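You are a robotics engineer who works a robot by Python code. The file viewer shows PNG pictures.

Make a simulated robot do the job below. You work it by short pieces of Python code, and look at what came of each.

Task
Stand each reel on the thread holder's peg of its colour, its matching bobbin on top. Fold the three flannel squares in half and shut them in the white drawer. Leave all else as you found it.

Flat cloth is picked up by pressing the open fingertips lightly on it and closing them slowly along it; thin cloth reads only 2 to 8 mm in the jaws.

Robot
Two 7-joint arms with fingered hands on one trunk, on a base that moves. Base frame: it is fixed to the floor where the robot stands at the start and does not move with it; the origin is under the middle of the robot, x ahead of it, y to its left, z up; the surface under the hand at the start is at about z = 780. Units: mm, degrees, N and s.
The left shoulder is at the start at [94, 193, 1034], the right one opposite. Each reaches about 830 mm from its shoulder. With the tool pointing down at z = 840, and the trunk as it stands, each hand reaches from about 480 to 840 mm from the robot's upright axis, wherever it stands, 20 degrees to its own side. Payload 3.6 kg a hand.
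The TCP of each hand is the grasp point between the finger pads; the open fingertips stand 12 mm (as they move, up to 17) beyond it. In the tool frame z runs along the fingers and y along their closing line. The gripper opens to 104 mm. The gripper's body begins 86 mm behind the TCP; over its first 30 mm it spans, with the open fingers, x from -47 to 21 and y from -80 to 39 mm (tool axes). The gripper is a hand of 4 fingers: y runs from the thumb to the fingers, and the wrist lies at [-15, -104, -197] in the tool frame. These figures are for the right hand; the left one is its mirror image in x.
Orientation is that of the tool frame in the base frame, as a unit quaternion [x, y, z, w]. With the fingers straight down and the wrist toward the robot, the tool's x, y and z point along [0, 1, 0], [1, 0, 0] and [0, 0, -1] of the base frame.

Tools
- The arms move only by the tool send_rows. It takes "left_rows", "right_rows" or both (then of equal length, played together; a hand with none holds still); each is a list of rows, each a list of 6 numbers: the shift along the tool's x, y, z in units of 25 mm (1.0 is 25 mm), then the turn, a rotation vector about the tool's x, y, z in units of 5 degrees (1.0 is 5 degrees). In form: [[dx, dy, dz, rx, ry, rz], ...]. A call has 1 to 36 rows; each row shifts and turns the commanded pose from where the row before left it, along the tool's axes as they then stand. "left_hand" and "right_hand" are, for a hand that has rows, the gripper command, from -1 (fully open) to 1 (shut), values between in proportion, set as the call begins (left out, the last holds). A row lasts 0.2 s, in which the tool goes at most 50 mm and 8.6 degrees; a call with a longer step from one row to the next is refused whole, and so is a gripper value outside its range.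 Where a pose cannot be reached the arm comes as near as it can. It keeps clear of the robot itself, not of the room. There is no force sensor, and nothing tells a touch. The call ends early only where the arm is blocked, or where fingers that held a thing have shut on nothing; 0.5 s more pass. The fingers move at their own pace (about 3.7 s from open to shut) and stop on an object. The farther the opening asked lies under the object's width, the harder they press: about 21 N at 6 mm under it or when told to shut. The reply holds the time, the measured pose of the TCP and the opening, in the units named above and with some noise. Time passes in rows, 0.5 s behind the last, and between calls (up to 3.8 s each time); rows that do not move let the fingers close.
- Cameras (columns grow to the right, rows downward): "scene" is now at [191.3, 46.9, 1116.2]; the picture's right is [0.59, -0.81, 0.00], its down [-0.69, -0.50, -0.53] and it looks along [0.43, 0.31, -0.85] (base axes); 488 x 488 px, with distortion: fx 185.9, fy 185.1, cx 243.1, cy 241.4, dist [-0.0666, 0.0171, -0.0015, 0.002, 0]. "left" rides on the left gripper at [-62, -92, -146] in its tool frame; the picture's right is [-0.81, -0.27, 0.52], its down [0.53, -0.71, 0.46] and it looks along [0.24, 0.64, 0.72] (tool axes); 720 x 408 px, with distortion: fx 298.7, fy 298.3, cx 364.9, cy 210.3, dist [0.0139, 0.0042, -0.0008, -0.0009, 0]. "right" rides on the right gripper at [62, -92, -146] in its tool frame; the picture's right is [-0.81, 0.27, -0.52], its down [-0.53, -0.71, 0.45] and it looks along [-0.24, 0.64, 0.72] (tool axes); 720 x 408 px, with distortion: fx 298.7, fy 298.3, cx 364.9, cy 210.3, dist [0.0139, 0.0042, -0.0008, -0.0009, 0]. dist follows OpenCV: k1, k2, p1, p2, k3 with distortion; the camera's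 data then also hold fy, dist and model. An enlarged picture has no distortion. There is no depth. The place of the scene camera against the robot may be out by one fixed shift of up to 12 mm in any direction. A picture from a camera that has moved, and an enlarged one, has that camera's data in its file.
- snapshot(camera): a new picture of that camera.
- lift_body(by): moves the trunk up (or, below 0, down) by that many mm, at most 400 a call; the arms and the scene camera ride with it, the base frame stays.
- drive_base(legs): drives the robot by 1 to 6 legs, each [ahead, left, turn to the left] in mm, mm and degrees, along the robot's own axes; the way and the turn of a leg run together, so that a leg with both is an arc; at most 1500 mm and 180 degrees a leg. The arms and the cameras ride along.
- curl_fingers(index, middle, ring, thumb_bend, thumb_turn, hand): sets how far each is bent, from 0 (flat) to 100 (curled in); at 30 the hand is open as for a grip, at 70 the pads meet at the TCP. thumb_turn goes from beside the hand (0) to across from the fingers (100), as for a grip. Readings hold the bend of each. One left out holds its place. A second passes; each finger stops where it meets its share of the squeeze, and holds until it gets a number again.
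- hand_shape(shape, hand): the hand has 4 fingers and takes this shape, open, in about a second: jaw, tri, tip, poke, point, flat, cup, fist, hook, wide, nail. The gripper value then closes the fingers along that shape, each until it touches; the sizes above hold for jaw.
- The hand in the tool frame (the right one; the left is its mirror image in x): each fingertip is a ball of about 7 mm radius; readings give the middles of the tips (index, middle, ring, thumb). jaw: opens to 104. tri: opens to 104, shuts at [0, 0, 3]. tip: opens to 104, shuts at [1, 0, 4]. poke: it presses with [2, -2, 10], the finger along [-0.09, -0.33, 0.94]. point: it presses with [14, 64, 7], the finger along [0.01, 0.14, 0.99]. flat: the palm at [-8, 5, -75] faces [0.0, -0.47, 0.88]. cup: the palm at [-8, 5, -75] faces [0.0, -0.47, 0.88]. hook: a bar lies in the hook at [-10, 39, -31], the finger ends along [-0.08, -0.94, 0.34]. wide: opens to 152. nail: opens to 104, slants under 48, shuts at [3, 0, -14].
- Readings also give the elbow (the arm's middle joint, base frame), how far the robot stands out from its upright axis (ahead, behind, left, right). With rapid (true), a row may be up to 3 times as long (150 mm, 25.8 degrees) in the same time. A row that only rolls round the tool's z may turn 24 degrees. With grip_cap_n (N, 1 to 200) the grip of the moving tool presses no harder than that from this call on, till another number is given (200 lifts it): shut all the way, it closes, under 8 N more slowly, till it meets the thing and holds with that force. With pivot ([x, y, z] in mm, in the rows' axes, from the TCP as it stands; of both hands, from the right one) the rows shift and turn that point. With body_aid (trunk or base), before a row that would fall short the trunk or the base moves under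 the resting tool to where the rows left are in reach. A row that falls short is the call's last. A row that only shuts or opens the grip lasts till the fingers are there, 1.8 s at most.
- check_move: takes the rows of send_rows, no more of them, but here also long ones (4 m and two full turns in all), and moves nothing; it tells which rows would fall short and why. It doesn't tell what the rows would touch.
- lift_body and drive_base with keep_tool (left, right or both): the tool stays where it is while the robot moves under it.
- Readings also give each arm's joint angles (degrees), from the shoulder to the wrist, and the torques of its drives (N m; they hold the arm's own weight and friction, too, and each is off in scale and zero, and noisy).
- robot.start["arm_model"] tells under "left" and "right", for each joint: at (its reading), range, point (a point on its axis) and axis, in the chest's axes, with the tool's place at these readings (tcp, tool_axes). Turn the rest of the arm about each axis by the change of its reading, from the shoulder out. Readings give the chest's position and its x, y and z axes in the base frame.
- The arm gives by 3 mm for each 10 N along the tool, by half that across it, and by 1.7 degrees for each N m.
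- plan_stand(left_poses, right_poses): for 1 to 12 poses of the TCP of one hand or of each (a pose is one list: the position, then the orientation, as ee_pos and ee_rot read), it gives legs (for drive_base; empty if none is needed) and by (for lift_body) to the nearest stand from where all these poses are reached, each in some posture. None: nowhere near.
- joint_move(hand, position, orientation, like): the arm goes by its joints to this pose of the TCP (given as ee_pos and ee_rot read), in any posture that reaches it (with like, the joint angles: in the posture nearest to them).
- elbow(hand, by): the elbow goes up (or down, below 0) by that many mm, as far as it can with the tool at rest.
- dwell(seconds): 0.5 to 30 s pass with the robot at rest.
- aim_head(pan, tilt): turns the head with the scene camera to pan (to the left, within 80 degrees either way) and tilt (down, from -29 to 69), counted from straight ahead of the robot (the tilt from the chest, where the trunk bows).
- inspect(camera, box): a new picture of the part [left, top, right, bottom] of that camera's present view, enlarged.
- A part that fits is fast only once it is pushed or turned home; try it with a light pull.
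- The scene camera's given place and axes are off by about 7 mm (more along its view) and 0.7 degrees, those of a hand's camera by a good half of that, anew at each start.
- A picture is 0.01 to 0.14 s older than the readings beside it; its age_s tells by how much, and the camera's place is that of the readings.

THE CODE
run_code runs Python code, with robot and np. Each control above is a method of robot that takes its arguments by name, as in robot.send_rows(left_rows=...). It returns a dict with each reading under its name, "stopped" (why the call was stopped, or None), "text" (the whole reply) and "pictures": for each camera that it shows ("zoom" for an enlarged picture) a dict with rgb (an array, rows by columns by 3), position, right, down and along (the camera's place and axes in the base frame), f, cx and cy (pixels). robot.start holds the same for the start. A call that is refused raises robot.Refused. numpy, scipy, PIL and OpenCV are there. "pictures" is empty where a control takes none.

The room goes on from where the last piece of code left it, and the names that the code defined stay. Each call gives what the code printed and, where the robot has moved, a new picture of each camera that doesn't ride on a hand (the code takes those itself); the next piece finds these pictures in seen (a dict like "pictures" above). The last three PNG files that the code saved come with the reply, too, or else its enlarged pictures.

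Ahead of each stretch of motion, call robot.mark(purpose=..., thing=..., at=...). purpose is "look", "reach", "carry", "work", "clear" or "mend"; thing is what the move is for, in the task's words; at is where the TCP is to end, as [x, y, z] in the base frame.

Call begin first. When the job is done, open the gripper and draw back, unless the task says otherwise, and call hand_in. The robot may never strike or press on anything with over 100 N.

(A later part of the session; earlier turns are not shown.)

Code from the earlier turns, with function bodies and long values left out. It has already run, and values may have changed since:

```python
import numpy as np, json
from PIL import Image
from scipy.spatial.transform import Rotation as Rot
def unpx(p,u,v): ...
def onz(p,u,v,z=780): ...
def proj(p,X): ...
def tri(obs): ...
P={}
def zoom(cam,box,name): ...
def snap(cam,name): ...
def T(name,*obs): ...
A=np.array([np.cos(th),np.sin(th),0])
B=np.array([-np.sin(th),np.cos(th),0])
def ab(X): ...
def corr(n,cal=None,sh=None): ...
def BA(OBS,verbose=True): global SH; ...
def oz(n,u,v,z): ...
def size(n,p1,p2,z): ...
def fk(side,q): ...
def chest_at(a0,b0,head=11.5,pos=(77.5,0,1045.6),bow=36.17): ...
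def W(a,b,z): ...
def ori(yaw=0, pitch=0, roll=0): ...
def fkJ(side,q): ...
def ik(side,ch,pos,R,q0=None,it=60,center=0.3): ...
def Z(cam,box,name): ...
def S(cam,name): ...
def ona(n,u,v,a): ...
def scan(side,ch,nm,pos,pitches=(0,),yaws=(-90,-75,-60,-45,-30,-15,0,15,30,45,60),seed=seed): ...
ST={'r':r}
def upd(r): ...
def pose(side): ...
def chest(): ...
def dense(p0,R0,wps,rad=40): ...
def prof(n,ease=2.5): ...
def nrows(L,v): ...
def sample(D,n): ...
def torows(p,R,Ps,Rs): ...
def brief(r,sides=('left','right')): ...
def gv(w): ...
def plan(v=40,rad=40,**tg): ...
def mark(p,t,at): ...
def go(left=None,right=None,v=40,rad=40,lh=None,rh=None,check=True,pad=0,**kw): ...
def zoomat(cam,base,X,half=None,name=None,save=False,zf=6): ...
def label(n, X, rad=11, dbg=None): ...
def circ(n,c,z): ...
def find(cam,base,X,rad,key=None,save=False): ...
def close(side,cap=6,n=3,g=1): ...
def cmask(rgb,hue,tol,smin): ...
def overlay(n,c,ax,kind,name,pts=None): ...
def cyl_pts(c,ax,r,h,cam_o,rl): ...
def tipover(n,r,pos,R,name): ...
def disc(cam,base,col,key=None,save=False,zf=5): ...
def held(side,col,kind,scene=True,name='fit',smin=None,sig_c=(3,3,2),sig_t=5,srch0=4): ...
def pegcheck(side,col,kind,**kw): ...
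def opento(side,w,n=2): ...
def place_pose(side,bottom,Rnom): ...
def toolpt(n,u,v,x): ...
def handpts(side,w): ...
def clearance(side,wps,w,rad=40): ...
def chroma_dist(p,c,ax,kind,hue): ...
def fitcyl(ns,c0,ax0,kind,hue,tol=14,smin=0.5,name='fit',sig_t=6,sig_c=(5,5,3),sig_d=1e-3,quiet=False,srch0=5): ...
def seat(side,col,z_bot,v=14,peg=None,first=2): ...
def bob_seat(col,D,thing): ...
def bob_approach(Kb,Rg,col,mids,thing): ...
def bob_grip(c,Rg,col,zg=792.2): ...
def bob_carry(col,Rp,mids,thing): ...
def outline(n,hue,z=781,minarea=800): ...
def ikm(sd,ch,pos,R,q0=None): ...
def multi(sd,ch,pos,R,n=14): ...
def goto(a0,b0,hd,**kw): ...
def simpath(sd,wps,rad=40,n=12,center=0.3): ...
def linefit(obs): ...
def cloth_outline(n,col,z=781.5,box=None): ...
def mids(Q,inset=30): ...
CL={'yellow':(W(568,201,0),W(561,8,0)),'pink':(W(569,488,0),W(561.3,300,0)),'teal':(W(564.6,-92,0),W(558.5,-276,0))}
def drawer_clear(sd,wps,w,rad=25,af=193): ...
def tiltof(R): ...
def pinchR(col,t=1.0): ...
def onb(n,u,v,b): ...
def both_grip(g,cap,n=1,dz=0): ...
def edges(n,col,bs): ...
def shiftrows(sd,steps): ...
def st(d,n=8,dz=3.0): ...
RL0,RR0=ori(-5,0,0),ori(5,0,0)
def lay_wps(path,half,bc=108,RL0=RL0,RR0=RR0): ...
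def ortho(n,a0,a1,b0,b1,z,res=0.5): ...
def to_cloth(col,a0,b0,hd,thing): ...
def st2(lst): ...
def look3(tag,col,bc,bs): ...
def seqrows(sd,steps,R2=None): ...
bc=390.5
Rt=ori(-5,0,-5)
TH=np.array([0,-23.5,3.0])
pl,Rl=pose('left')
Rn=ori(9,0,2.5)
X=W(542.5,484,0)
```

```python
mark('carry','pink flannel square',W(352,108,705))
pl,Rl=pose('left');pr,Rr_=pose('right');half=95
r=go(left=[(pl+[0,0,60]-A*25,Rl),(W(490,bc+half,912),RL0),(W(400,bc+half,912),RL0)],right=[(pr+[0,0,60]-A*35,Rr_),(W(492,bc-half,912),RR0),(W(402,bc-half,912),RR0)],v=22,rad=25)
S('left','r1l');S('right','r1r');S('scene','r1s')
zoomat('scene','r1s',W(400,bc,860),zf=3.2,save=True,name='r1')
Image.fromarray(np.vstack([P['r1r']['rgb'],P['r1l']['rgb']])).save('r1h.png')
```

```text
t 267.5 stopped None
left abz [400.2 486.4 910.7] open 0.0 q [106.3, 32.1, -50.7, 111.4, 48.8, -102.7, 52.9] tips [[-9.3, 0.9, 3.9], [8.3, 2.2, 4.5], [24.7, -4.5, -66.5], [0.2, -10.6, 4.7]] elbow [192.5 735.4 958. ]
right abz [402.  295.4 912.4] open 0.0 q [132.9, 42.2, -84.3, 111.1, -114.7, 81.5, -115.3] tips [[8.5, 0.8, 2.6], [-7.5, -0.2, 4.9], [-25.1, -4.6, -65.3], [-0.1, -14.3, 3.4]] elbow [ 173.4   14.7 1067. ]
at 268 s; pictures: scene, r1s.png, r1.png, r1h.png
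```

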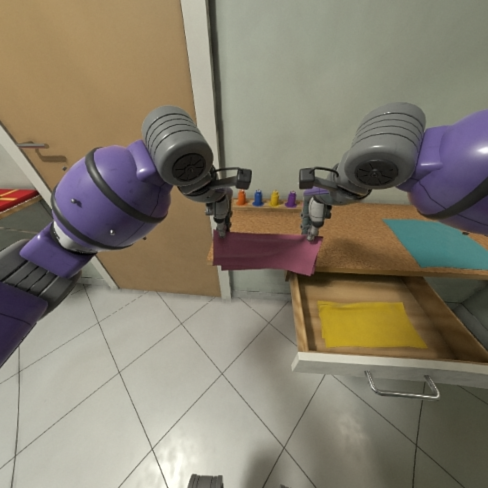

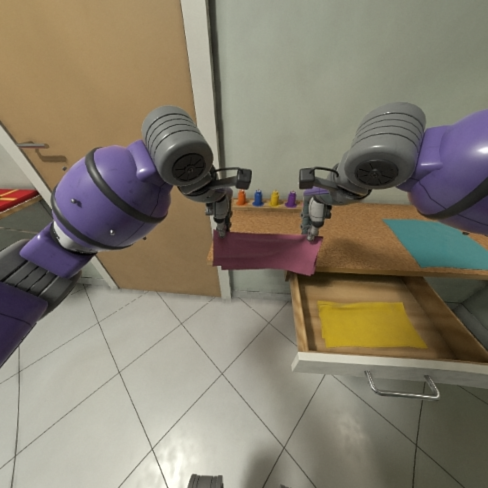

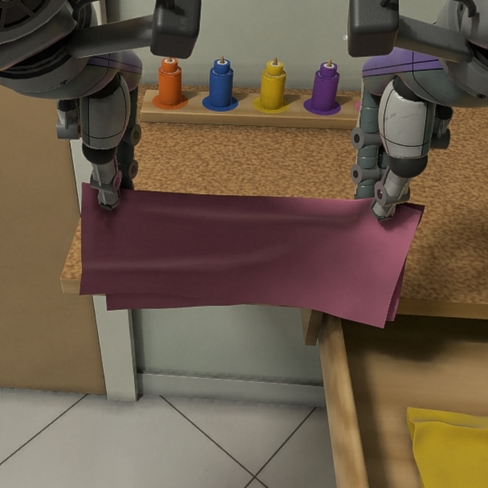

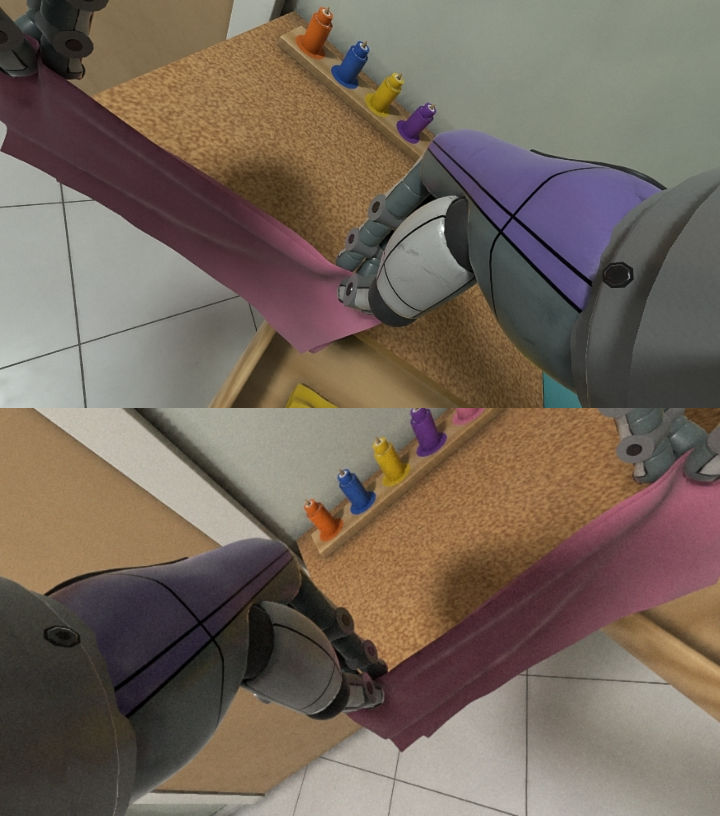

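```python
for nm,o in [('near L',[('r1',79,295),('r1l',402,343)]),('far L',[('r1',106,310),('r1r',2,152),('r1l',429,329)]),('near R',[('r1',383,328),('r1r',300,352)]),('far R',[('r1',392,321),('r1r',313,353)])]:
    X,e=tri([(corr(n),u,v) for n,u,v in o]);print(nm,ab(X),e)
def base_fix():
    ch=chest();hd=np.degrees(np.arctan2(ch[1][1,0],ch[1][0,0]));c=ch[0]-Rot.from_euler('z',hd,degrees=True).apply([77.5,0,0])
    ST['r']=dict(ST['r']);ST['r']['robot x, y, heading']=[c[0],c[1],hd];print('base',ab(c)[:2],round(hd,2))
base_fix()
r=goto(-322,106,11.5);brief(r)
path=[(163,895),(163,838),(232,832),(279,800),(298,756),(312,727),(358,713)]
w=lay_wps(path,half)
for sd in w: drawer_clear(sd,w[sd],8,18)
r=go(**w,v=21,rad=18)
S('left','r2l');S('right','r2r');S('scene','r2s')
zoomat('scene','r2s',W(310,108,700),zf=4,save=True,name='r2')
Image.fromarray(np.vstack([P['r2r']['rgb'],P['r2l']['rgb']])).save('r2h.png')
```

```text
near L [385.9 521.4 803.2] [1.2, 1.2]
far L [373.9 497.9 816.9] [11.0, 12.9, 9.4]
near R [373.6 274.6 798.8] [0.7, 0.7]
far R [376.8 267.  804.2] [0.5, 0.5]
base [-168.1  396.7] 11.37
leg [-153.6 -290.9    0.1] now [-316.3  103.7] 11.3 None
t 271.9 stopped None
left abz [248.8 193.2 910.6] open 0.0 q [106.4, 32.0, -50.7, 111.3, 48.9, -102.7, 52.8] tips [[-9.3, 0.9, 3.9], [8.3, 2.2, 4.5], [24.7, -4.5, -66.5], [0.2, -10.6, 4.7]] elbow [ 41.9 441.5 958. ]
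right abz [250.6   2.4 912.1] open 0.0 q [132.9, 42.2, -84.3, 110.9, -114.7, 81.5, -115.5] tips [[8.5, 0.8, 2.6], [-7.5, -0.2, 4.9], [-25.1, -4.6, -65.3], [-0.1, -14.3, 3.4]] elbow [  21.  -277.8 1067. ]
left clear of front/bar/table/sides [ 46.9 105.3  18.1  44.2]
right clear of front/bar/table/sides [ 46.9 105.3  18.2  44.2]
t 277.0 stopped None
left abz [357.8 202.1 713.6] open 0.0 q [97.7, 27.4, -67.0, 78.7, 38.4, -65.7, 45.4] tips [[-9.3, 0.9, 3.9], [8.3, 2.2, 4.5], [24.7, -4.5, -66.5], [0.2, -10.6, 4.7]] elbow [ 35.3 414.3 907. ]
right abz [357.3  12.9 713.4] open 0.0 q [114.0, 28.0, -93.9, 77.8, -130.2, 55.4, -121.2] tips [[7.7, 1.2, 3.1], [-7.5, -0.2, 4.9], [-25.1, -4.6, -65.3], [-0.1, -14.3, 3.4]] elbow [  55.  -211.2  972. ]
at 277 s; pictures: scene, r2s.png, r2.png, r2h.png
```

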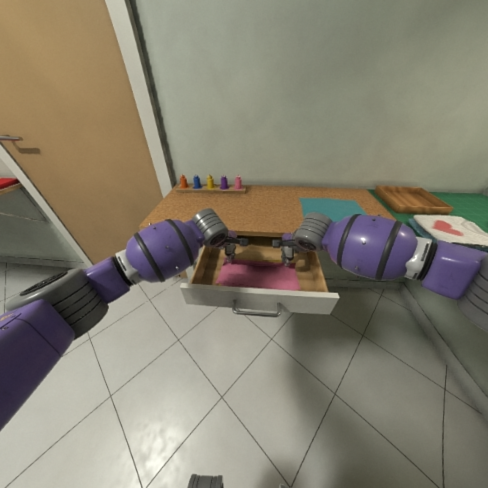

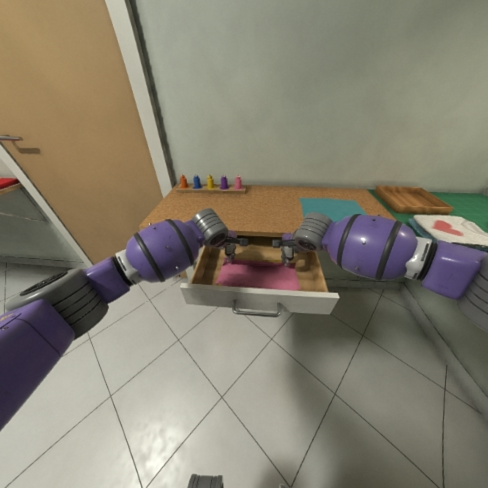

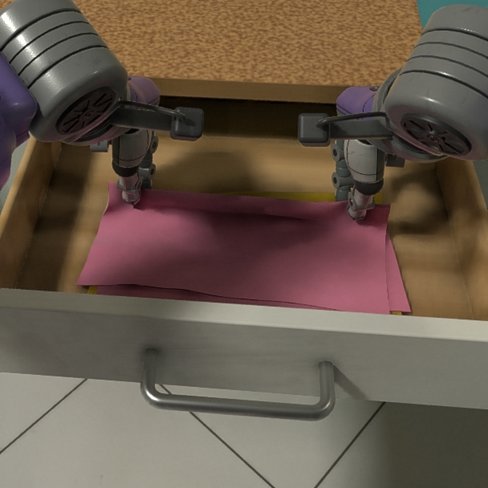

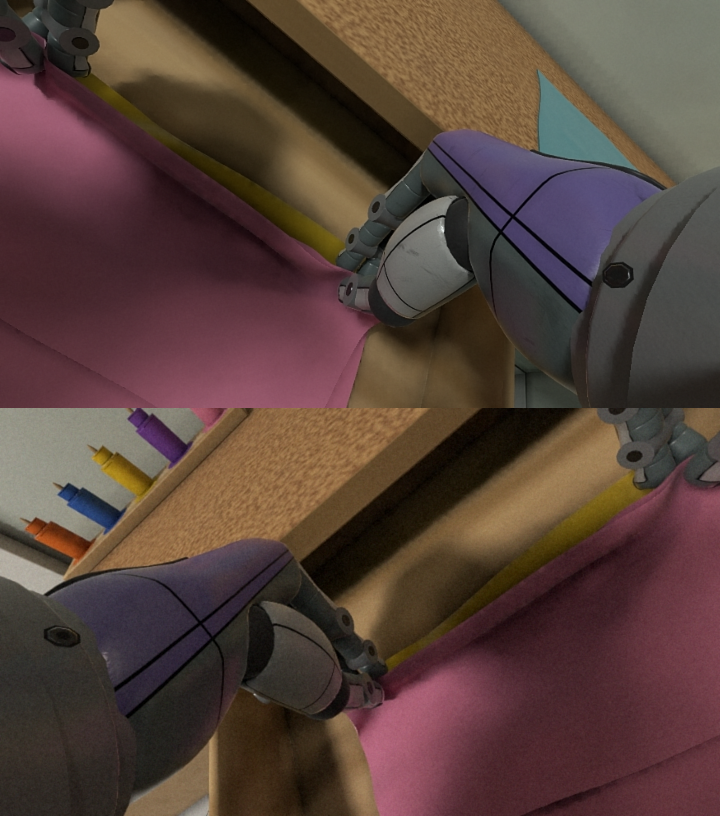

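```python
X,e=tri([(corr('r1'),106,310),(corr('r1l'),429,329)]);print('far L hanging',ab(X),e)
for nm,u,v in [('topL',78,284),('botL side',97,289),('yellow',91,290),('topR',386,314),('botR',412,312),('top edge mid',230,297),('top edge',150,285)]: print(nm,ab(oz('r2',u,v,690)))
for n,pts in [('r2r',[(0,318),(158,405)]),('r2l',[(535,403),(719,328)])]:
    print(n,[ab(oz(n,u,v,690))[:2] for u,v in pts])
```

```text
far L hanging [390.9 500.7 780.5] [1.7, 1.7]
topL [263.7 237.8 690. ]
botL side [260.  221.8 690. ]
yellow [258.7 226.3 690. ]
topR [253.6  -3.4 690. ]
botR [256.9 -23.5 690. ]
top edge mid [260.3 116.2 690. ]
top edge [267.  180.2 690. ]
r2r [array([263.4, 127. ]), array([261.2,  62.5])]
r2l [array([265.5, 162.7]), array([260.5,  91. ])]
at 277 s; pictures: none, as the robot has not moved
```

```python
mark('work','pink flannel square',W(299,198,701))
pl,Rl=pose('left')
r=opento('left',30,1)
X=W(298,208,0)-Rt@TH*[1,1,0]
wl=[(pl+[0,0,16],Rl),(X+[0,0,724],Rt),(X+[0,0,701],Rt)]
drawer_clear('left',wl+[(X+[0,0,701]-A*24-B*12,Rt)],30,10)
t0=np.array(r['left_joint torques'])
r=go(left=wl,v=12,rad=10);print(np.array(r['left_joint torques'])-t0)
S('left','r3l');S('right','r3r');S('scene','r3s')
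zoomat('scene','r3s',W(300,150,700),zf=5.5,save=True,name='r3');zoomat('left','r3l',pose('left')[0]-A*20,zf=2.5,save=True)
```

```text
t 278.1 stopped None
left abz [358.  202.3 713.5] open 30.8 q [97.7, 27.3, -67.0, 78.6, 38.3, -65.6, 45.3] tips [[-8.5, 21.5, 4.0], [8.4, 22.1, 3.7], [24.9, -7.7, -57.0], [-0.2, -22.9, 3.4]] elbow [ 35.3 414.3 907. ]
left clear of front/bar/table/sides [23.8 76.8 10.  40.4]
t 280.3 stopped None
left abz [321.  206.  700.9] open 30.8 q [92.1, 34.0, -68.3, 93.0, 29.0, -65.4, 55.2] tips [[-8.5, 21.5, 4.0], [8.4, 22.1, 3.7], [24.9, -7.7, -57.0], [-0.2, -22.9, 3.4]] elbow [  8.3 447.3 890. ]
[-3.3  0.2 -0.2 -0.1 -0.1  0.1 -0. ]
at 280 s; pictures: scene, r3s.png, r3.png, z158.png
```

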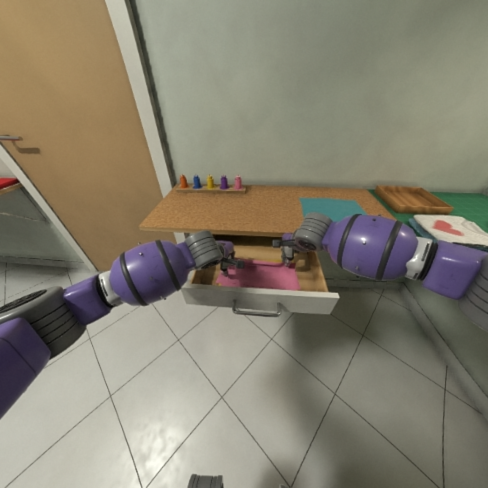

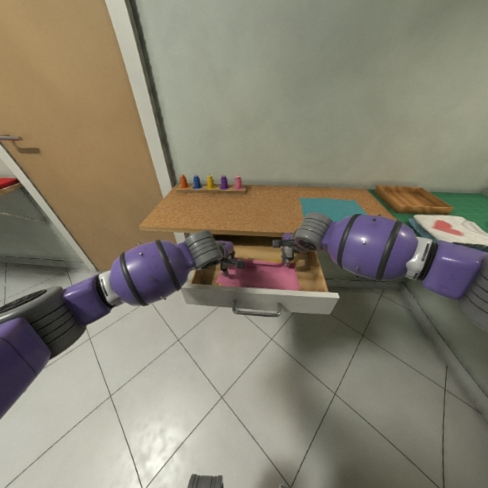

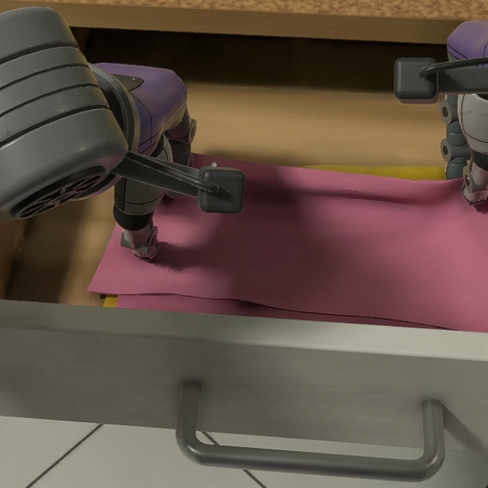

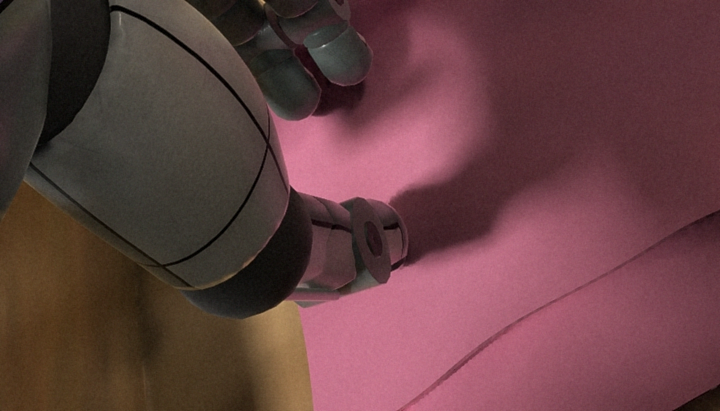

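```python
d=(-A*0.87-B*0.49)
r=upd(robot.send_rows(left_rows=seqrows('left',[np.array([0,0,-2.2])]+[d*4.3]*6)));brief(r,['left']);print(np.array(r['left_joint torques'])-t0)
S('left','r4l');S('right','r4r');S('scene','r4s')
zoomat('scene','r4s',W(300,108,700),zf=4.5,save=True,name='r4');zoomat('left','r4l',pose('left')[0]-A*25,zf=2,save=True)
```

```text
t 282.0 stopped None
left abz [299.  194.3 699.1] open 31.7 q [91.3, 34.6, -69.8, 98.0, 26.8, -68.3, 59.2] tips [[-8.5, 21.5, 4.0], [8.4, 22.1, 3.7], [24.9, -7.7, -57.0], [-0.2, -22.9, 3.4]] elbow [  3.9 450.4 887. ]
[-4.8 -0.1 -0.2  0.7 -0.2 -0.3  0.1]
at 282 s; pictures: scene, r4s.png, r4.png, z159.png
```

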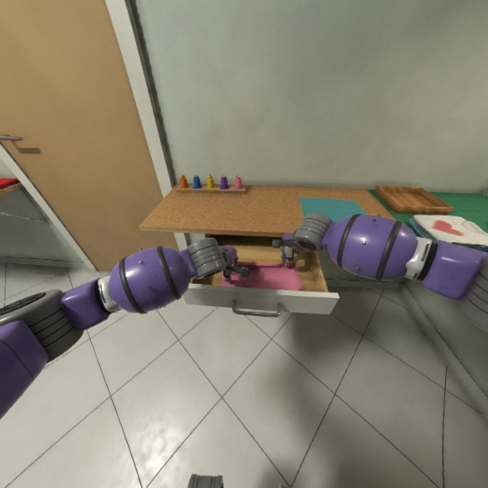

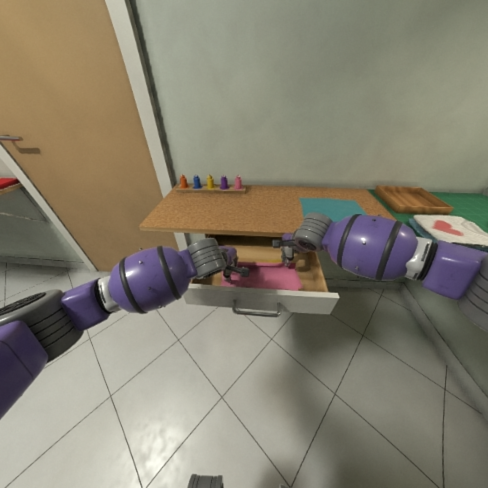

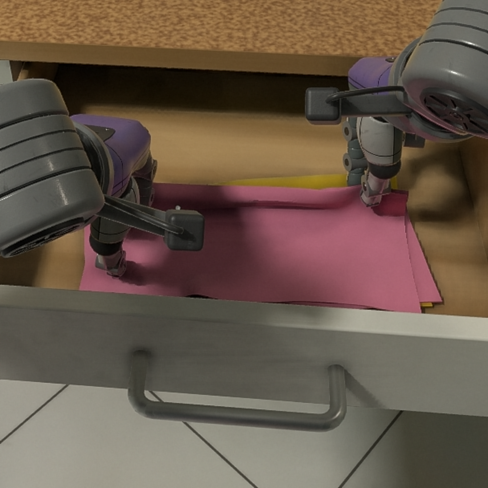

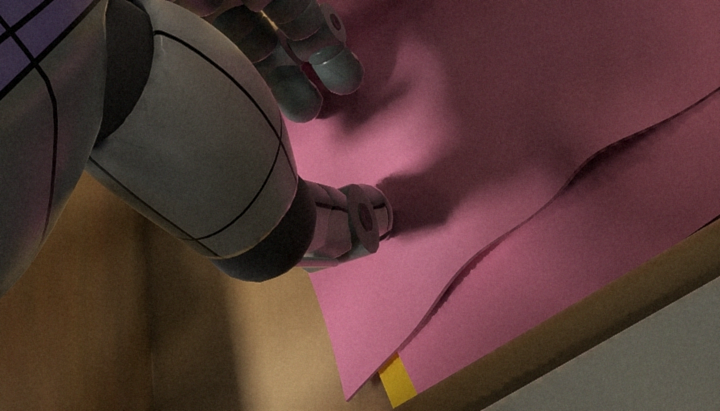

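```python
for nm,n,u,v in [('topL','z159',347,402),('botL side','z159',398,352),('botL side2','z159',417,394),('yel side','z159',379,371),('yel side2','z159',394,406),('top edge','z159',530,218),('top edge','z159',718,90),('bot edge?','z159',705,226),('botR','r4',443,303),('topR side','r4',421,311),('yel','r4',432,306),('yel fold R','r4',397,178),('yel fold R before','r2',382,195),('yel fold mid','r4',240,182),('yel mid before','r2',240,194),('pinkfold','r4',160,184),('pinkfold before','r2',160,190)]: print(nm,ab(oz(n,u,v,687)))
Image.fromarray(np.vstack([P['r4r']['rgb'],P['r4l']['rgb']])).save('r4h.png')
```

```text
topL [237.8 220.7 687. ]
botL side [241.6 203.2 687. ]
botL side2 [231.5 202.3 687. ]
yel side [240.1 209.8 687. ]
yel side2 [231.7 208.9 687. ]
top edge [252.4 157.7 687. ]
top edge [254.5 104.3 687. ]
bot edge? [231.3 126.7 687. ]
botR [265.4 -32.5 687. ]
topR side [257.6 -16.3 687. ]
yel [262.3 -24.5 687. ]
yel fold R [385.4 -15.9 687. ]
yel fold R before [384.8 -17.3 687. ]
yel fold mid [371.6 110.6 687. ]
yel mid before [376.6 111.  687. ]
pinkfold [364.6 174.8 687. ]
pinkfold before [376.3 184.2 687. ]
at 282 s; pictures: r4h.png
```

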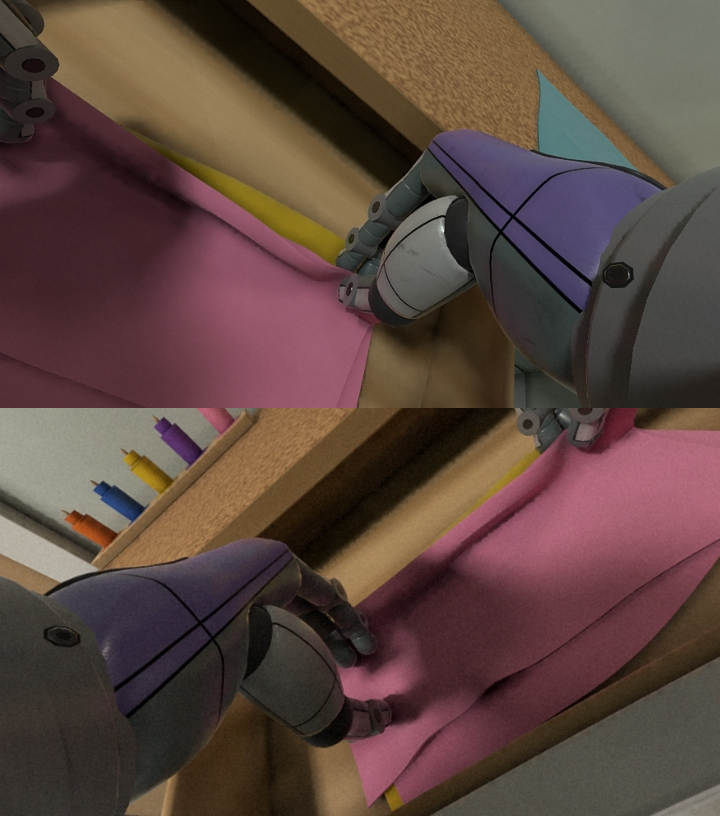

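```python
mark('mend','pink flannel square',W(319,205,699))
r=upd(robot.send_rows(left_rows=seqrows('left',[-d*4.4]*5)));brief(r,['left'])
mark('clear','pink flannel square',W(340,108,815))
r=opento('right',34,1)
S('left','r5l');S('right','r5r');S('scene','r5s')
zoomat('scene','r5s',W(300,108,700),zf=4.5,save=True,name='r5')
Image.fromarray(np.vstack([P['r5r']['rgb'],P['r5l']['rgb']])).save('r5h.png')
```

```text
t 283.5 stopped None
left abz [317.5 204.2 699.1] open 31.5 q [92.2, 34.2, -69.1, 93.6, 28.8, -65.5, 56.2] tips [[-8.5, 21.5, 4.0], [8.4, 22.1, 3.7], [24.9, -7.7, -57.0], [-0.8, -23.4, 2.7]] elbow [  7.6 448.5 891. ]
t 284.8 stopped None
right abz [357.3  12.5 713.3] open 32.8 q [114.1, 28.0, -93.9, 77.9, -130.3, 55.4, -121.2] tips [[8.6, 23.5, 4.2], [-8.9, 23.9, 3.7], [-24.7, -8.2, -55.3], [-0.1, -24.4, 2.7]] elbow [  55.  -211.2  972. ]
at 285 s; pictures: scene, r5s.png, r5.png, r5h.png
```

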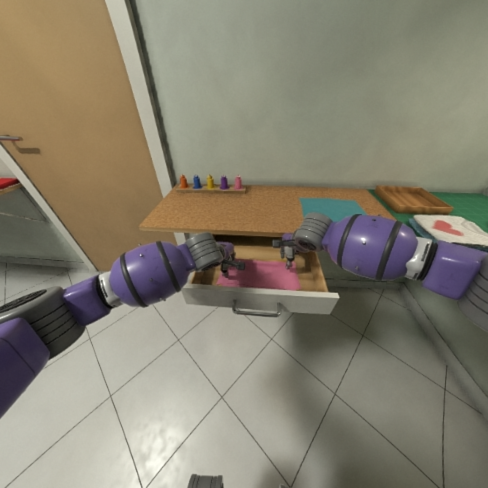

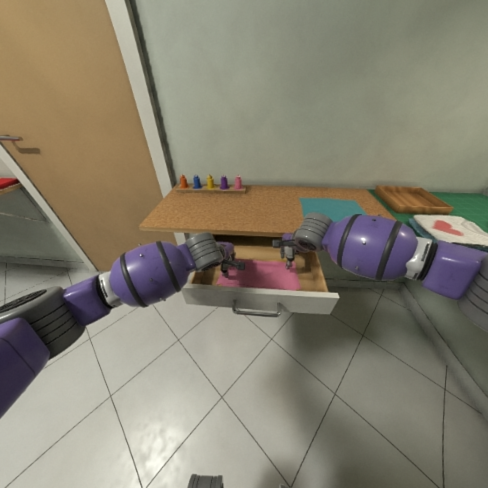

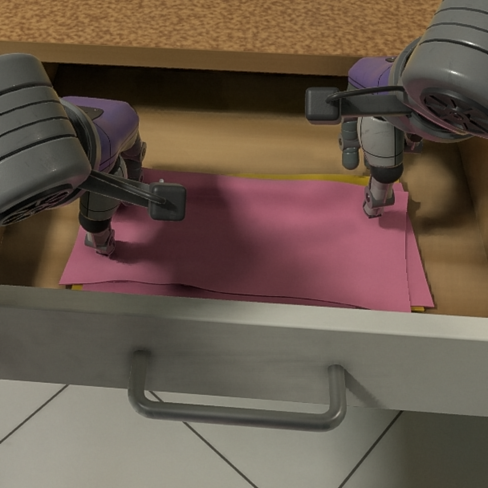

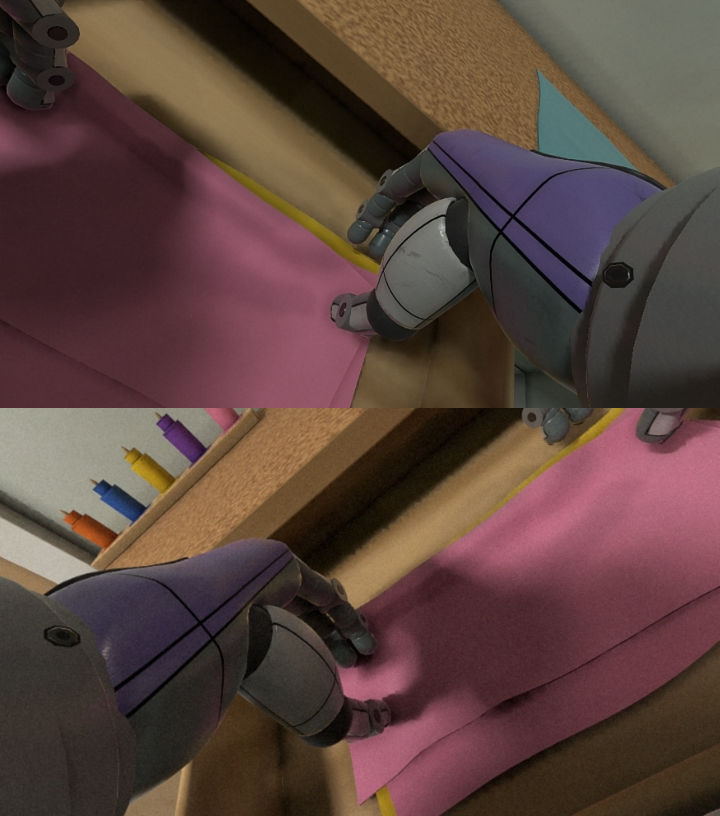

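```python
def to_cloth(col,a0,b0,hd,thing,w0=48,tilt=-2.5):
    L,Rr=CL[col];RL,RR=pinchR(col,tilt);base_fix()
    x,y,h=ST['r']['robot x, y, heading'];c0=np.array([x,y,0]);c1=W(a0,b0,0);Rz=Rot.from_euler('z',h-hd,degrees=True).as_matrix()
    w={}
    for sd,X,R_ in (('left',L,RL),('right',Rr,RR)):
        p,R=pose(sd);Xr=c0+Rz@(X-c1)+[0,0,845]
        w[sd]=[(p+[0,0,30],R),(np.r_[(p-A*4)[:2],815],R),(Xr,Rz@R_)];drawer_clear(sd,w[sd],w0,25)
        print(sd,ik(sd,chest_at(a0,b0,hd),X+A*25+[0,0,790],R_,ST['r'][sd+'_joint angles'])[:3])
    r=go(**w,v=36,rad=25,lh=gv(w0),rh=gv(w0))
    base_fix();mark('reach',thing,(L+Rr)/2+[0,0,791])
    r=goto(a0,b0,hd);brief(r)
to_cloth('teal',-150,-105,5.5,'teal flannel square')
S('scene','t0s');zoomat('scene','t0s',W(562,-184,790),zf=4.5,save=True,name='t0');zoomat('scene','t0s',W(310,108,690),zf=3.4,save=True,name='t0d')
edges('t0','teal',(-92,-130,-184,-240,-276))
```

```text
base [-319.9  103.9] 11.27
left clear of front/bar/table/sides [43.7 95.2 49.7 41.6]
left (array([108.4,  19.6, -66.2,  65.2,  41.4, -67.9,  42.8]), np.float64(1.2710574864626038e-13), np.float64(42.62129692240282))
right clear of front/bar/table/sides [ 87.9 142.5   7.6  43.6]
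right (array([ 124.9,   21.1,  -98.6,   59.1, -110.5,   48.4, -140.5]), np.float64(1.6140428288623166e-13), np.float64(31.462954298882465))
t 286.9 stopped None
left abz [389.8 188.7 844.3] open 47.5 q [110.7, 22.3, -62.9, 75.0, 42.3, -77.8, 44.7] tips [[-8.9, 30.9, 2.7], [9.0, 31.8, 3.9], [24.9, -7.7, -57.0], [-0.9, -32.5, 3.4]] elbow [ 66.  389.7 968. ]
right abz [402.7   5.3 845.3] open 46.6 q [125.1, 26.7, -87.7, 70.6, -116.5, 59.7, -138.8] tips [[9.2, 31.2, 3.8], [-9.1, 31.0, 3.6], [-24.7, -8.2, -55.3], [-0.2, -31.7, 2.6]] elbow [  64.4 -205.  1031. ]
base [-320.  104.] 11.27
leg [ 181.2 -199.6   -5.8] now [-157.8 -109. ] 5.2 None
t 289.6 stopped None
left abz [558.  -97.4 844.3] open 47.5 q [110.6, 22.3, -62.9, 75.1, 42.2, -77.8, 44.8] tips [[-8.9, 30.9, 2.7], [9.0, 31.8, 3.9], [24.9, -7.7, -57.0], [-0.9, -32.5, 3.4]] elbow [257.4 136.4 968. ]
right abz [ 551.5 -281.4  844.9] open 46.6 q [125.0, 26.8, -87.6, 70.7, -116.5, 59.6, -138.8] tips [[9.2, 31.2, 3.8], [-9.1, 31.0, 3.6], [-24.7, -8.2, -55.3], [-0.2, -31.7, 2.6]] elbow [ 192.3 -454.5 1031. ]
[(-92, 443.7, 684.3), (-130, 445.0, 687.8), (-184, 441.5, 690.9), (-240, 440.6, 683.9), (-276, 435.9, 680.9)]
at 290 s; pictures: scene, t0s.png, t0.png, t0d.png
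```

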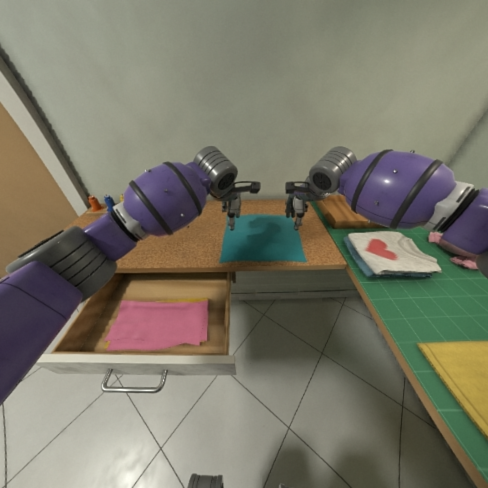

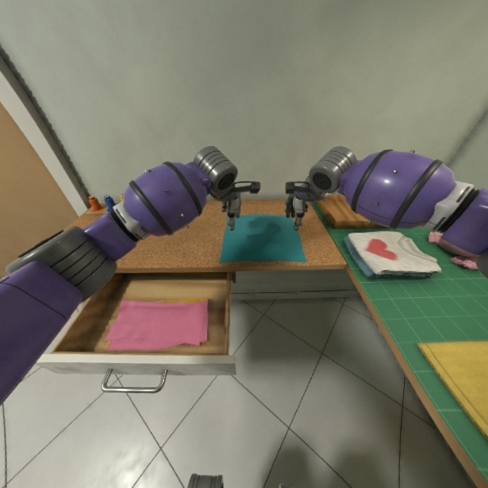

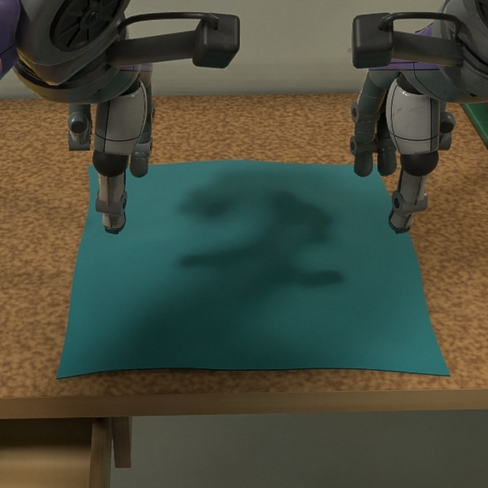

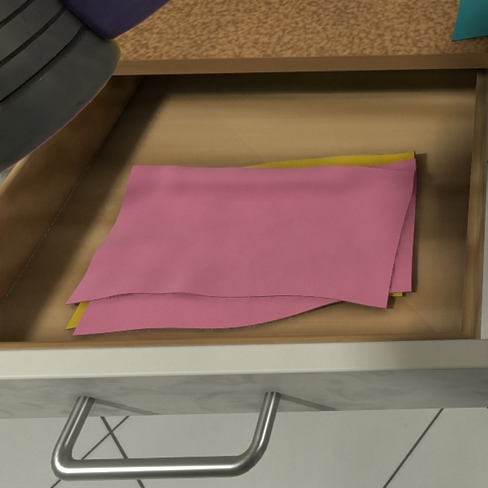

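```python
print([ab(oz('t0d',u,v,689))[:2] for u,v in [(66,304),(73,335),(387,308),(412,292),(133,166),(416,160)]])
CL['teal']=(W(564,-91,0),W(558.4,-277,0))
L,Rr=CL['teal'];RL,RR=pinchR('teal',-2.5)
Lp=L+[0,0,791];Rp=Rr+[0,0,791]
r=go(left=[(Lp+[0,0,25],RL),(Lp,RL)],right=[(Rp+[0,0,25],RR),(Rp,RR)],v=13)
mark('work','teal flannel square',(Lp+Rp)/2+A*22)
ls=st2([(3.3,0)]*6)
r=upd(robot.send_rows(left_rows=seqrows('left',ls),right_rows=seqrows('right',ls)));brief(r)
look3('t1','teal',-184,(-92,-130,-184,-240,-276))
```

```text
[array([259.9, 233.4]), array([238.4, 215.8]), array([250.5, -11. ]), array([261.4, -28.3]), array([377.2, 241. ]), array([375.8, -17.3])]
t 291.4 stopped None
left abz [563.4 -90.9 793.1] open 47.9 q [105.7, 22.4, -63.6, 72.7, 39.2, -72.1, 44.6] tips [[-8.9, 30.9, 2.7], [9.0, 31.8, 3.9], [24.9, -7.7, -57.0], [-0.9, -32.5, 3.4]] elbow [250.5 137.8 943. ]
right abz [ 558.2 -277.3  793.4] open 46.8 q [120.2, 24.6, -89.1, 66.7, -119.2, 54.2, -138.7] tips [[9.2, 31.2, 3.8], [-9.1, 31.0, 3.6], [-24.7, -8.2, -55.3], [-0.2, -31.7, 2.6]] elbow [ 196.4 -444.1 1005. ]
t 293.1 stopped None
left abz [583.1 -91.1 793.1] open 46.6 q [107.1, 19.5, -63.1, 65.1, 40.0, -69.2, 40.9] tips [[-8.9, 30.9, 2.7], [9.0, 31.8, 3.9], [24.9, -7.7, -57.0], [0.0, -30.1, 2.8]] elbow [255.4 121.5 949. ]
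right abz [ 577.  -276.5  793.1] open 47.3 q [120.1, 20.4, -88.3, 57.8, -116.2, 52.8, -144.3] tips [[9.2, 31.2, 3.8], [-9.1, 31.0, 3.6], [-24.7, -8.2, -55.3], [-0.2, -31.7, 2.6]] elbow [ 205.9 -422.5 1004. ]
[(-92, 465.7, 616.3), (-130, 465.4, 687.5), (-184, 460.9, 692.1), (-240, 460.0, 685.0), (-276, 454.2, 598.8)]
at 293 s; pictures: scene, t1.png, t1L.png, t1R.png
```

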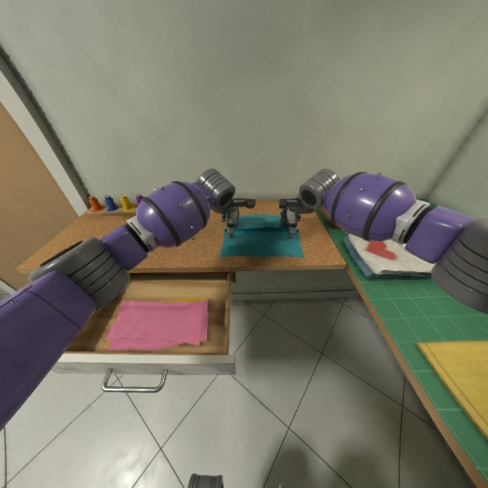

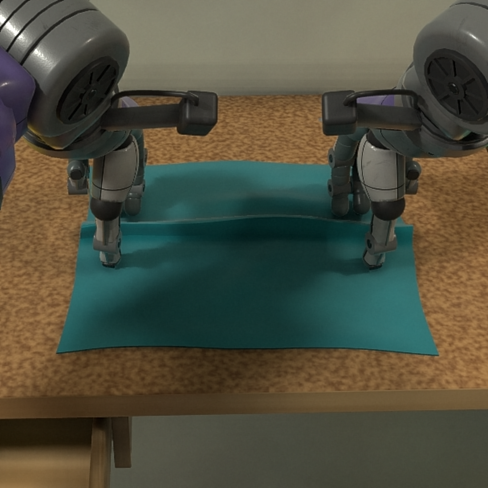

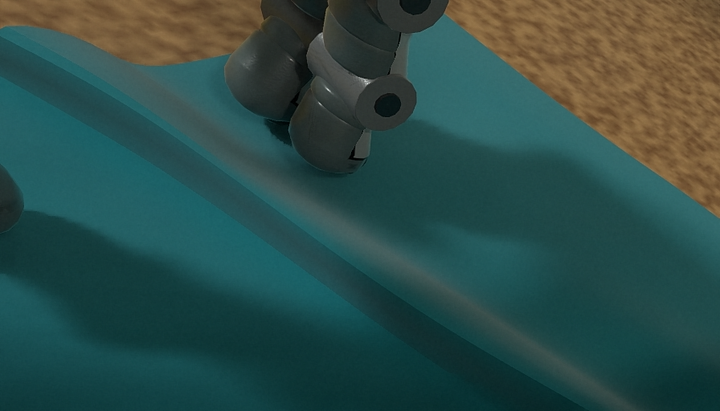

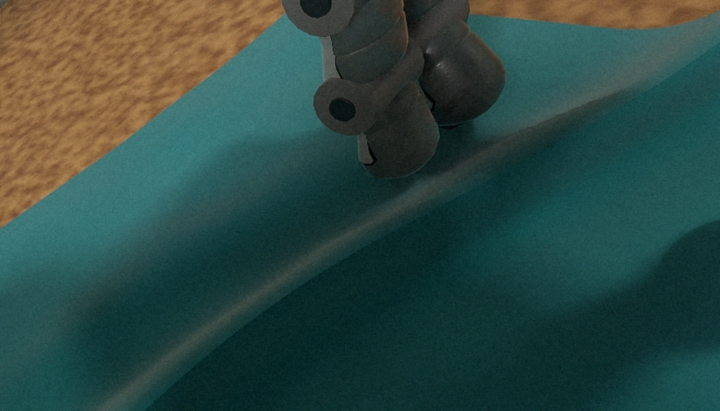

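```python
print([ab(oz('t1',u,v,799))[:2] for u,v in [(130,224),(340,221)]])
ls=st2([(9/7,-0.17)]*7+[(0,0)]*3)
r=upd(robot.send_rows(left_rows=seqrows('left',ls),right_rows=seqrows('right',ls),left_hand=gv(8),right_hand=gv(8),grip_cap_n=20));brief(r)
look3('t2','teal',-184,(-92,-130,-184,-240,-276))
```

```text
[array([577.8, -99.9]), array([ 576.1, -257.7])]
t 295.6 stopped stopped in row 9 (right hand): the held thing left the tool; the commanded pose is now the measured one
left abz [593.1 -92.1 792.7] open 5.6 q [107.7, 18.0, -62.9, 61.6, 39.8, -67.7, 39.9] tips [[-8.5, 8.0, 3.2], [9.1, 5.5, 2.7], [25.1, -3.2, -66.4], [-2.9, -4.9, 1.6]] elbow [256.9 114.1 951. ]
right abz [ 587.7 -277.1  792.5] open 7.6 q [120.0, 18.4, -87.9, 53.5, -115.3, 51.5, -146.9] tips [[9.1, 15.4, 4.7], [-8.4, 12.5, 4.3], [-24.7, -7.1, -55.8], [0.3, -10.5, 2.4]] elbow [ 209.1 -412.  1003. ]
[(-92, 500.4, 599.6), (-130, 494.0, 686.9), (-184, 484.1, 691.5), (-240, 476.3, 684.4), (-276, 468.4, 573.6)]
at 296 s; pictures: scene, t2.png, t2L.png, t2R.png
```

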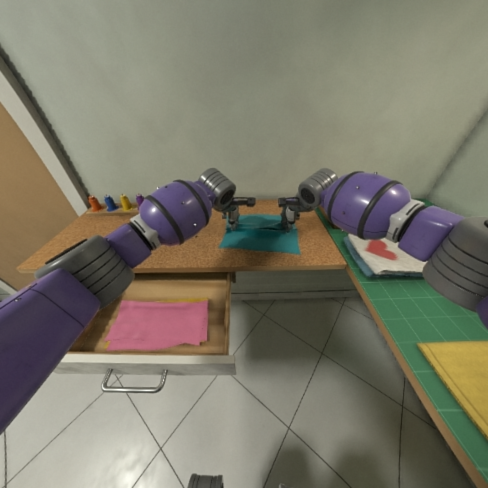

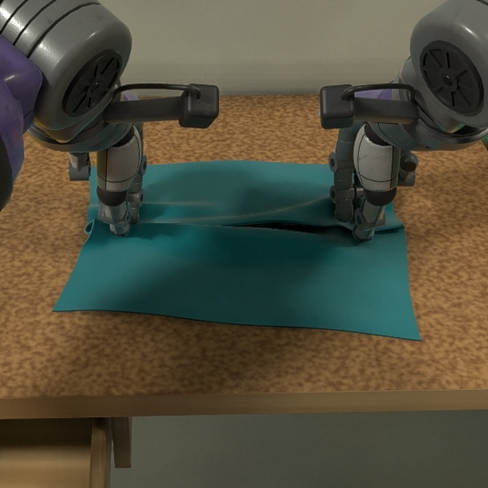

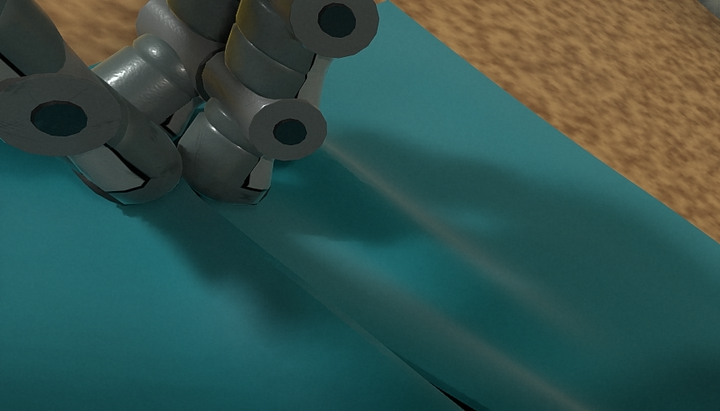

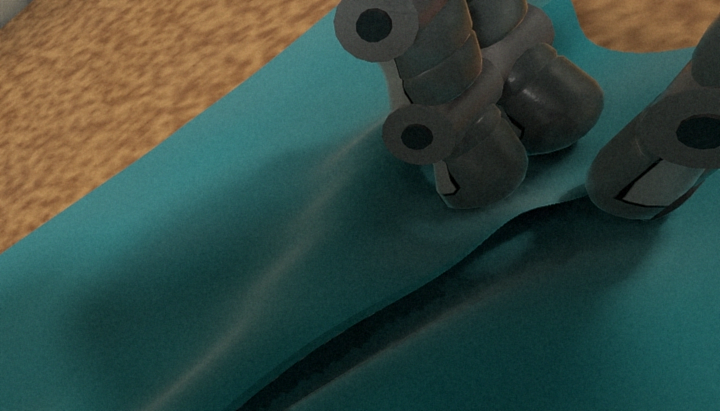

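```python
import inspect as _i
look3('tA','teal',-184,(-70,-92,-130,-184,-240,-276,-298))
brief(ST['r'])
```

```text
[(-70, 502.3, 684.3), (-92, 500.4, 601.0), (-130, 494.0, 686.9), (-184, 484.1, 691.5), (-240, 476.3, 684.4), (-276, 468.4, 573.5), (-298, 509.7, 594.9)]
t 295.6 stopped stopped in row 9 (right hand): the held thing left the tool; the commanded pose is now the measured one
left abz [593.1 -92.1 792.7] open 5.6 q [107.7, 18.0, -62.9, 61.6, 39.8, -67.7, 39.9] tips [[-8.5, 8.0, 3.2], [9.1, 5.5, 2.7], [25.1, -3.2, -66.4], [-2.9, -4.9, 1.6]] elbow [256.9 114.1 951. ]
right abz [ 587.7 -277.1  792.5] open 7.6 q [120.0, 18.4, -87.9, 53.5, -115.3, 51.5, -146.9] tips [[9.1, 15.4, 4.7], [-8.4, 12.5, 4.3], [-24.7, -7.1, -55.8], [0.3, -10.5, 2.4]] elbow [ 209.1 -412.  1003. ]
at 296 s; pictures: tA.png, tAL.png, tAR.png
```

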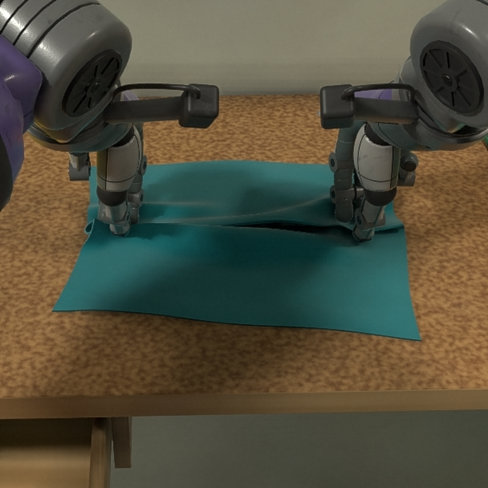

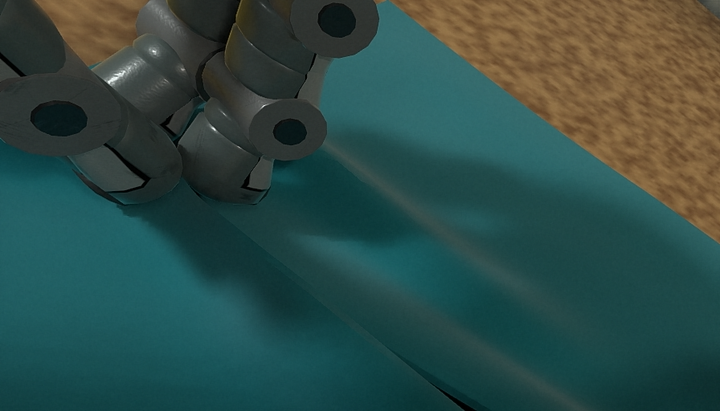

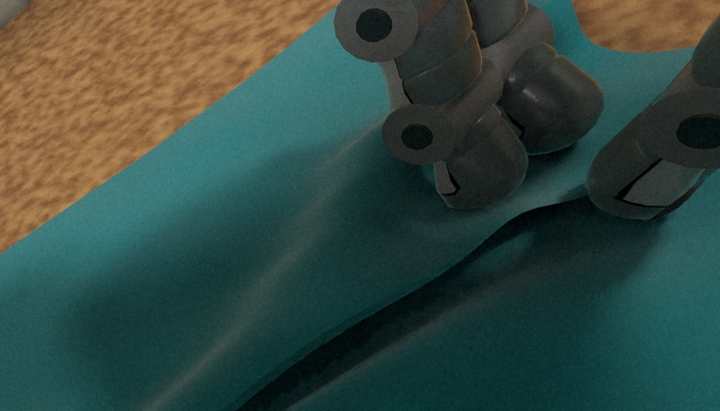

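```python
zoomat('scene','tAs',W(595,-75,788),zf=12,save=True,name='e1')
zoomat('scene','tAs',W(595,-292,788),zf=12,save=True,name='e2')
a=P['tAl']['rgb'];b=P['tAr']['rgb']
Image.fromarray(np.vstack([a,b])).save('both.png')
print({k:v for k,v in ST['r'].items() if k not in('pictures','text')})
```

```text
{'stopped': 'stopped in row 9 (right hand): the held thing left the tool; the commanded pose is now the measured one', 'time_s': 295.6, 'left_ee_pos': [599.6, 28.0, 792.7], 'left_ee_rot': [0.675, 0.737, 0.017, 0.015], 'left_opening': 5.6, 'left_shape': 'tri', 'left_bend': [70.0, 71.0, 100.0, 67.0, 100.0], 'left_fingertips': [[-8.5, 8.0, 3.2], [9.1, 5.5, 2.7], [25.1, -3.2, -66.4], [-2.9, -4.9, 1.6]], 'left_joint angles': [107.7, 18.0, -62.9, 61.6, 39.8, -67.7, 39.9], 'left_joint torques': [25.58, 0.69, 5.68, 2.97, -0.4, 0.11, 0.04], 'left_elbow': [229.0, 163.0, 951.0], 'right_ee_pos': [631.2, -154.4, 792.5], 'right_ee_rot': [0.609, 0.793, 0.019, 0.015], 'right_opening': 7.6, 'right_shape': 'tri', 'right_bend': [63.0, 67.0, 95.0, 68.0, 100.0], 'right_fingertips': [[9.1, 15.4, 4.7], [-8.4, 12.5, 4.3], [-24.7, -7.1, -55.8], [0.3, -10.5, 2.4]], 'right_joint angles': [120.0, 18.4, -87.9, 53.5, -115.3, 51.5, -146.9], 'right_joint torques': [14.0, -0.28, 2.86, 0.78, 0.06, 0.15, 0.08], 'right_elbow': [287.0, -362.0, 1003.0], "left joints allow a turn about the tool's z of": [50.0, -50.0], "right joints allow a turn about the tool's z of": [50.0, -10.0], 'trunk travel left (down, up)': [-263.0, 273.0], 'robot x, y, heading': [-132.6, -138.5, 5.2], 'stands out': [810.0, 290.0, 340.0, 330.0], 'chest position': [-55.3, -128.8, 1046.8], 'chest axes': [[0.8048, 0.0736, -0.589], [-0.0911, 0.9958, 0.0], [0.5866, 0.0536, 0.8081]], 'head pan, tilt': [5.1, 40.1], 'stopped in row 9 (right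 hand)': 'the held thing left the tool; the commanded pose is now the measured one'}
at 296 s; pictures: e1.png, e2.png, both.png
```

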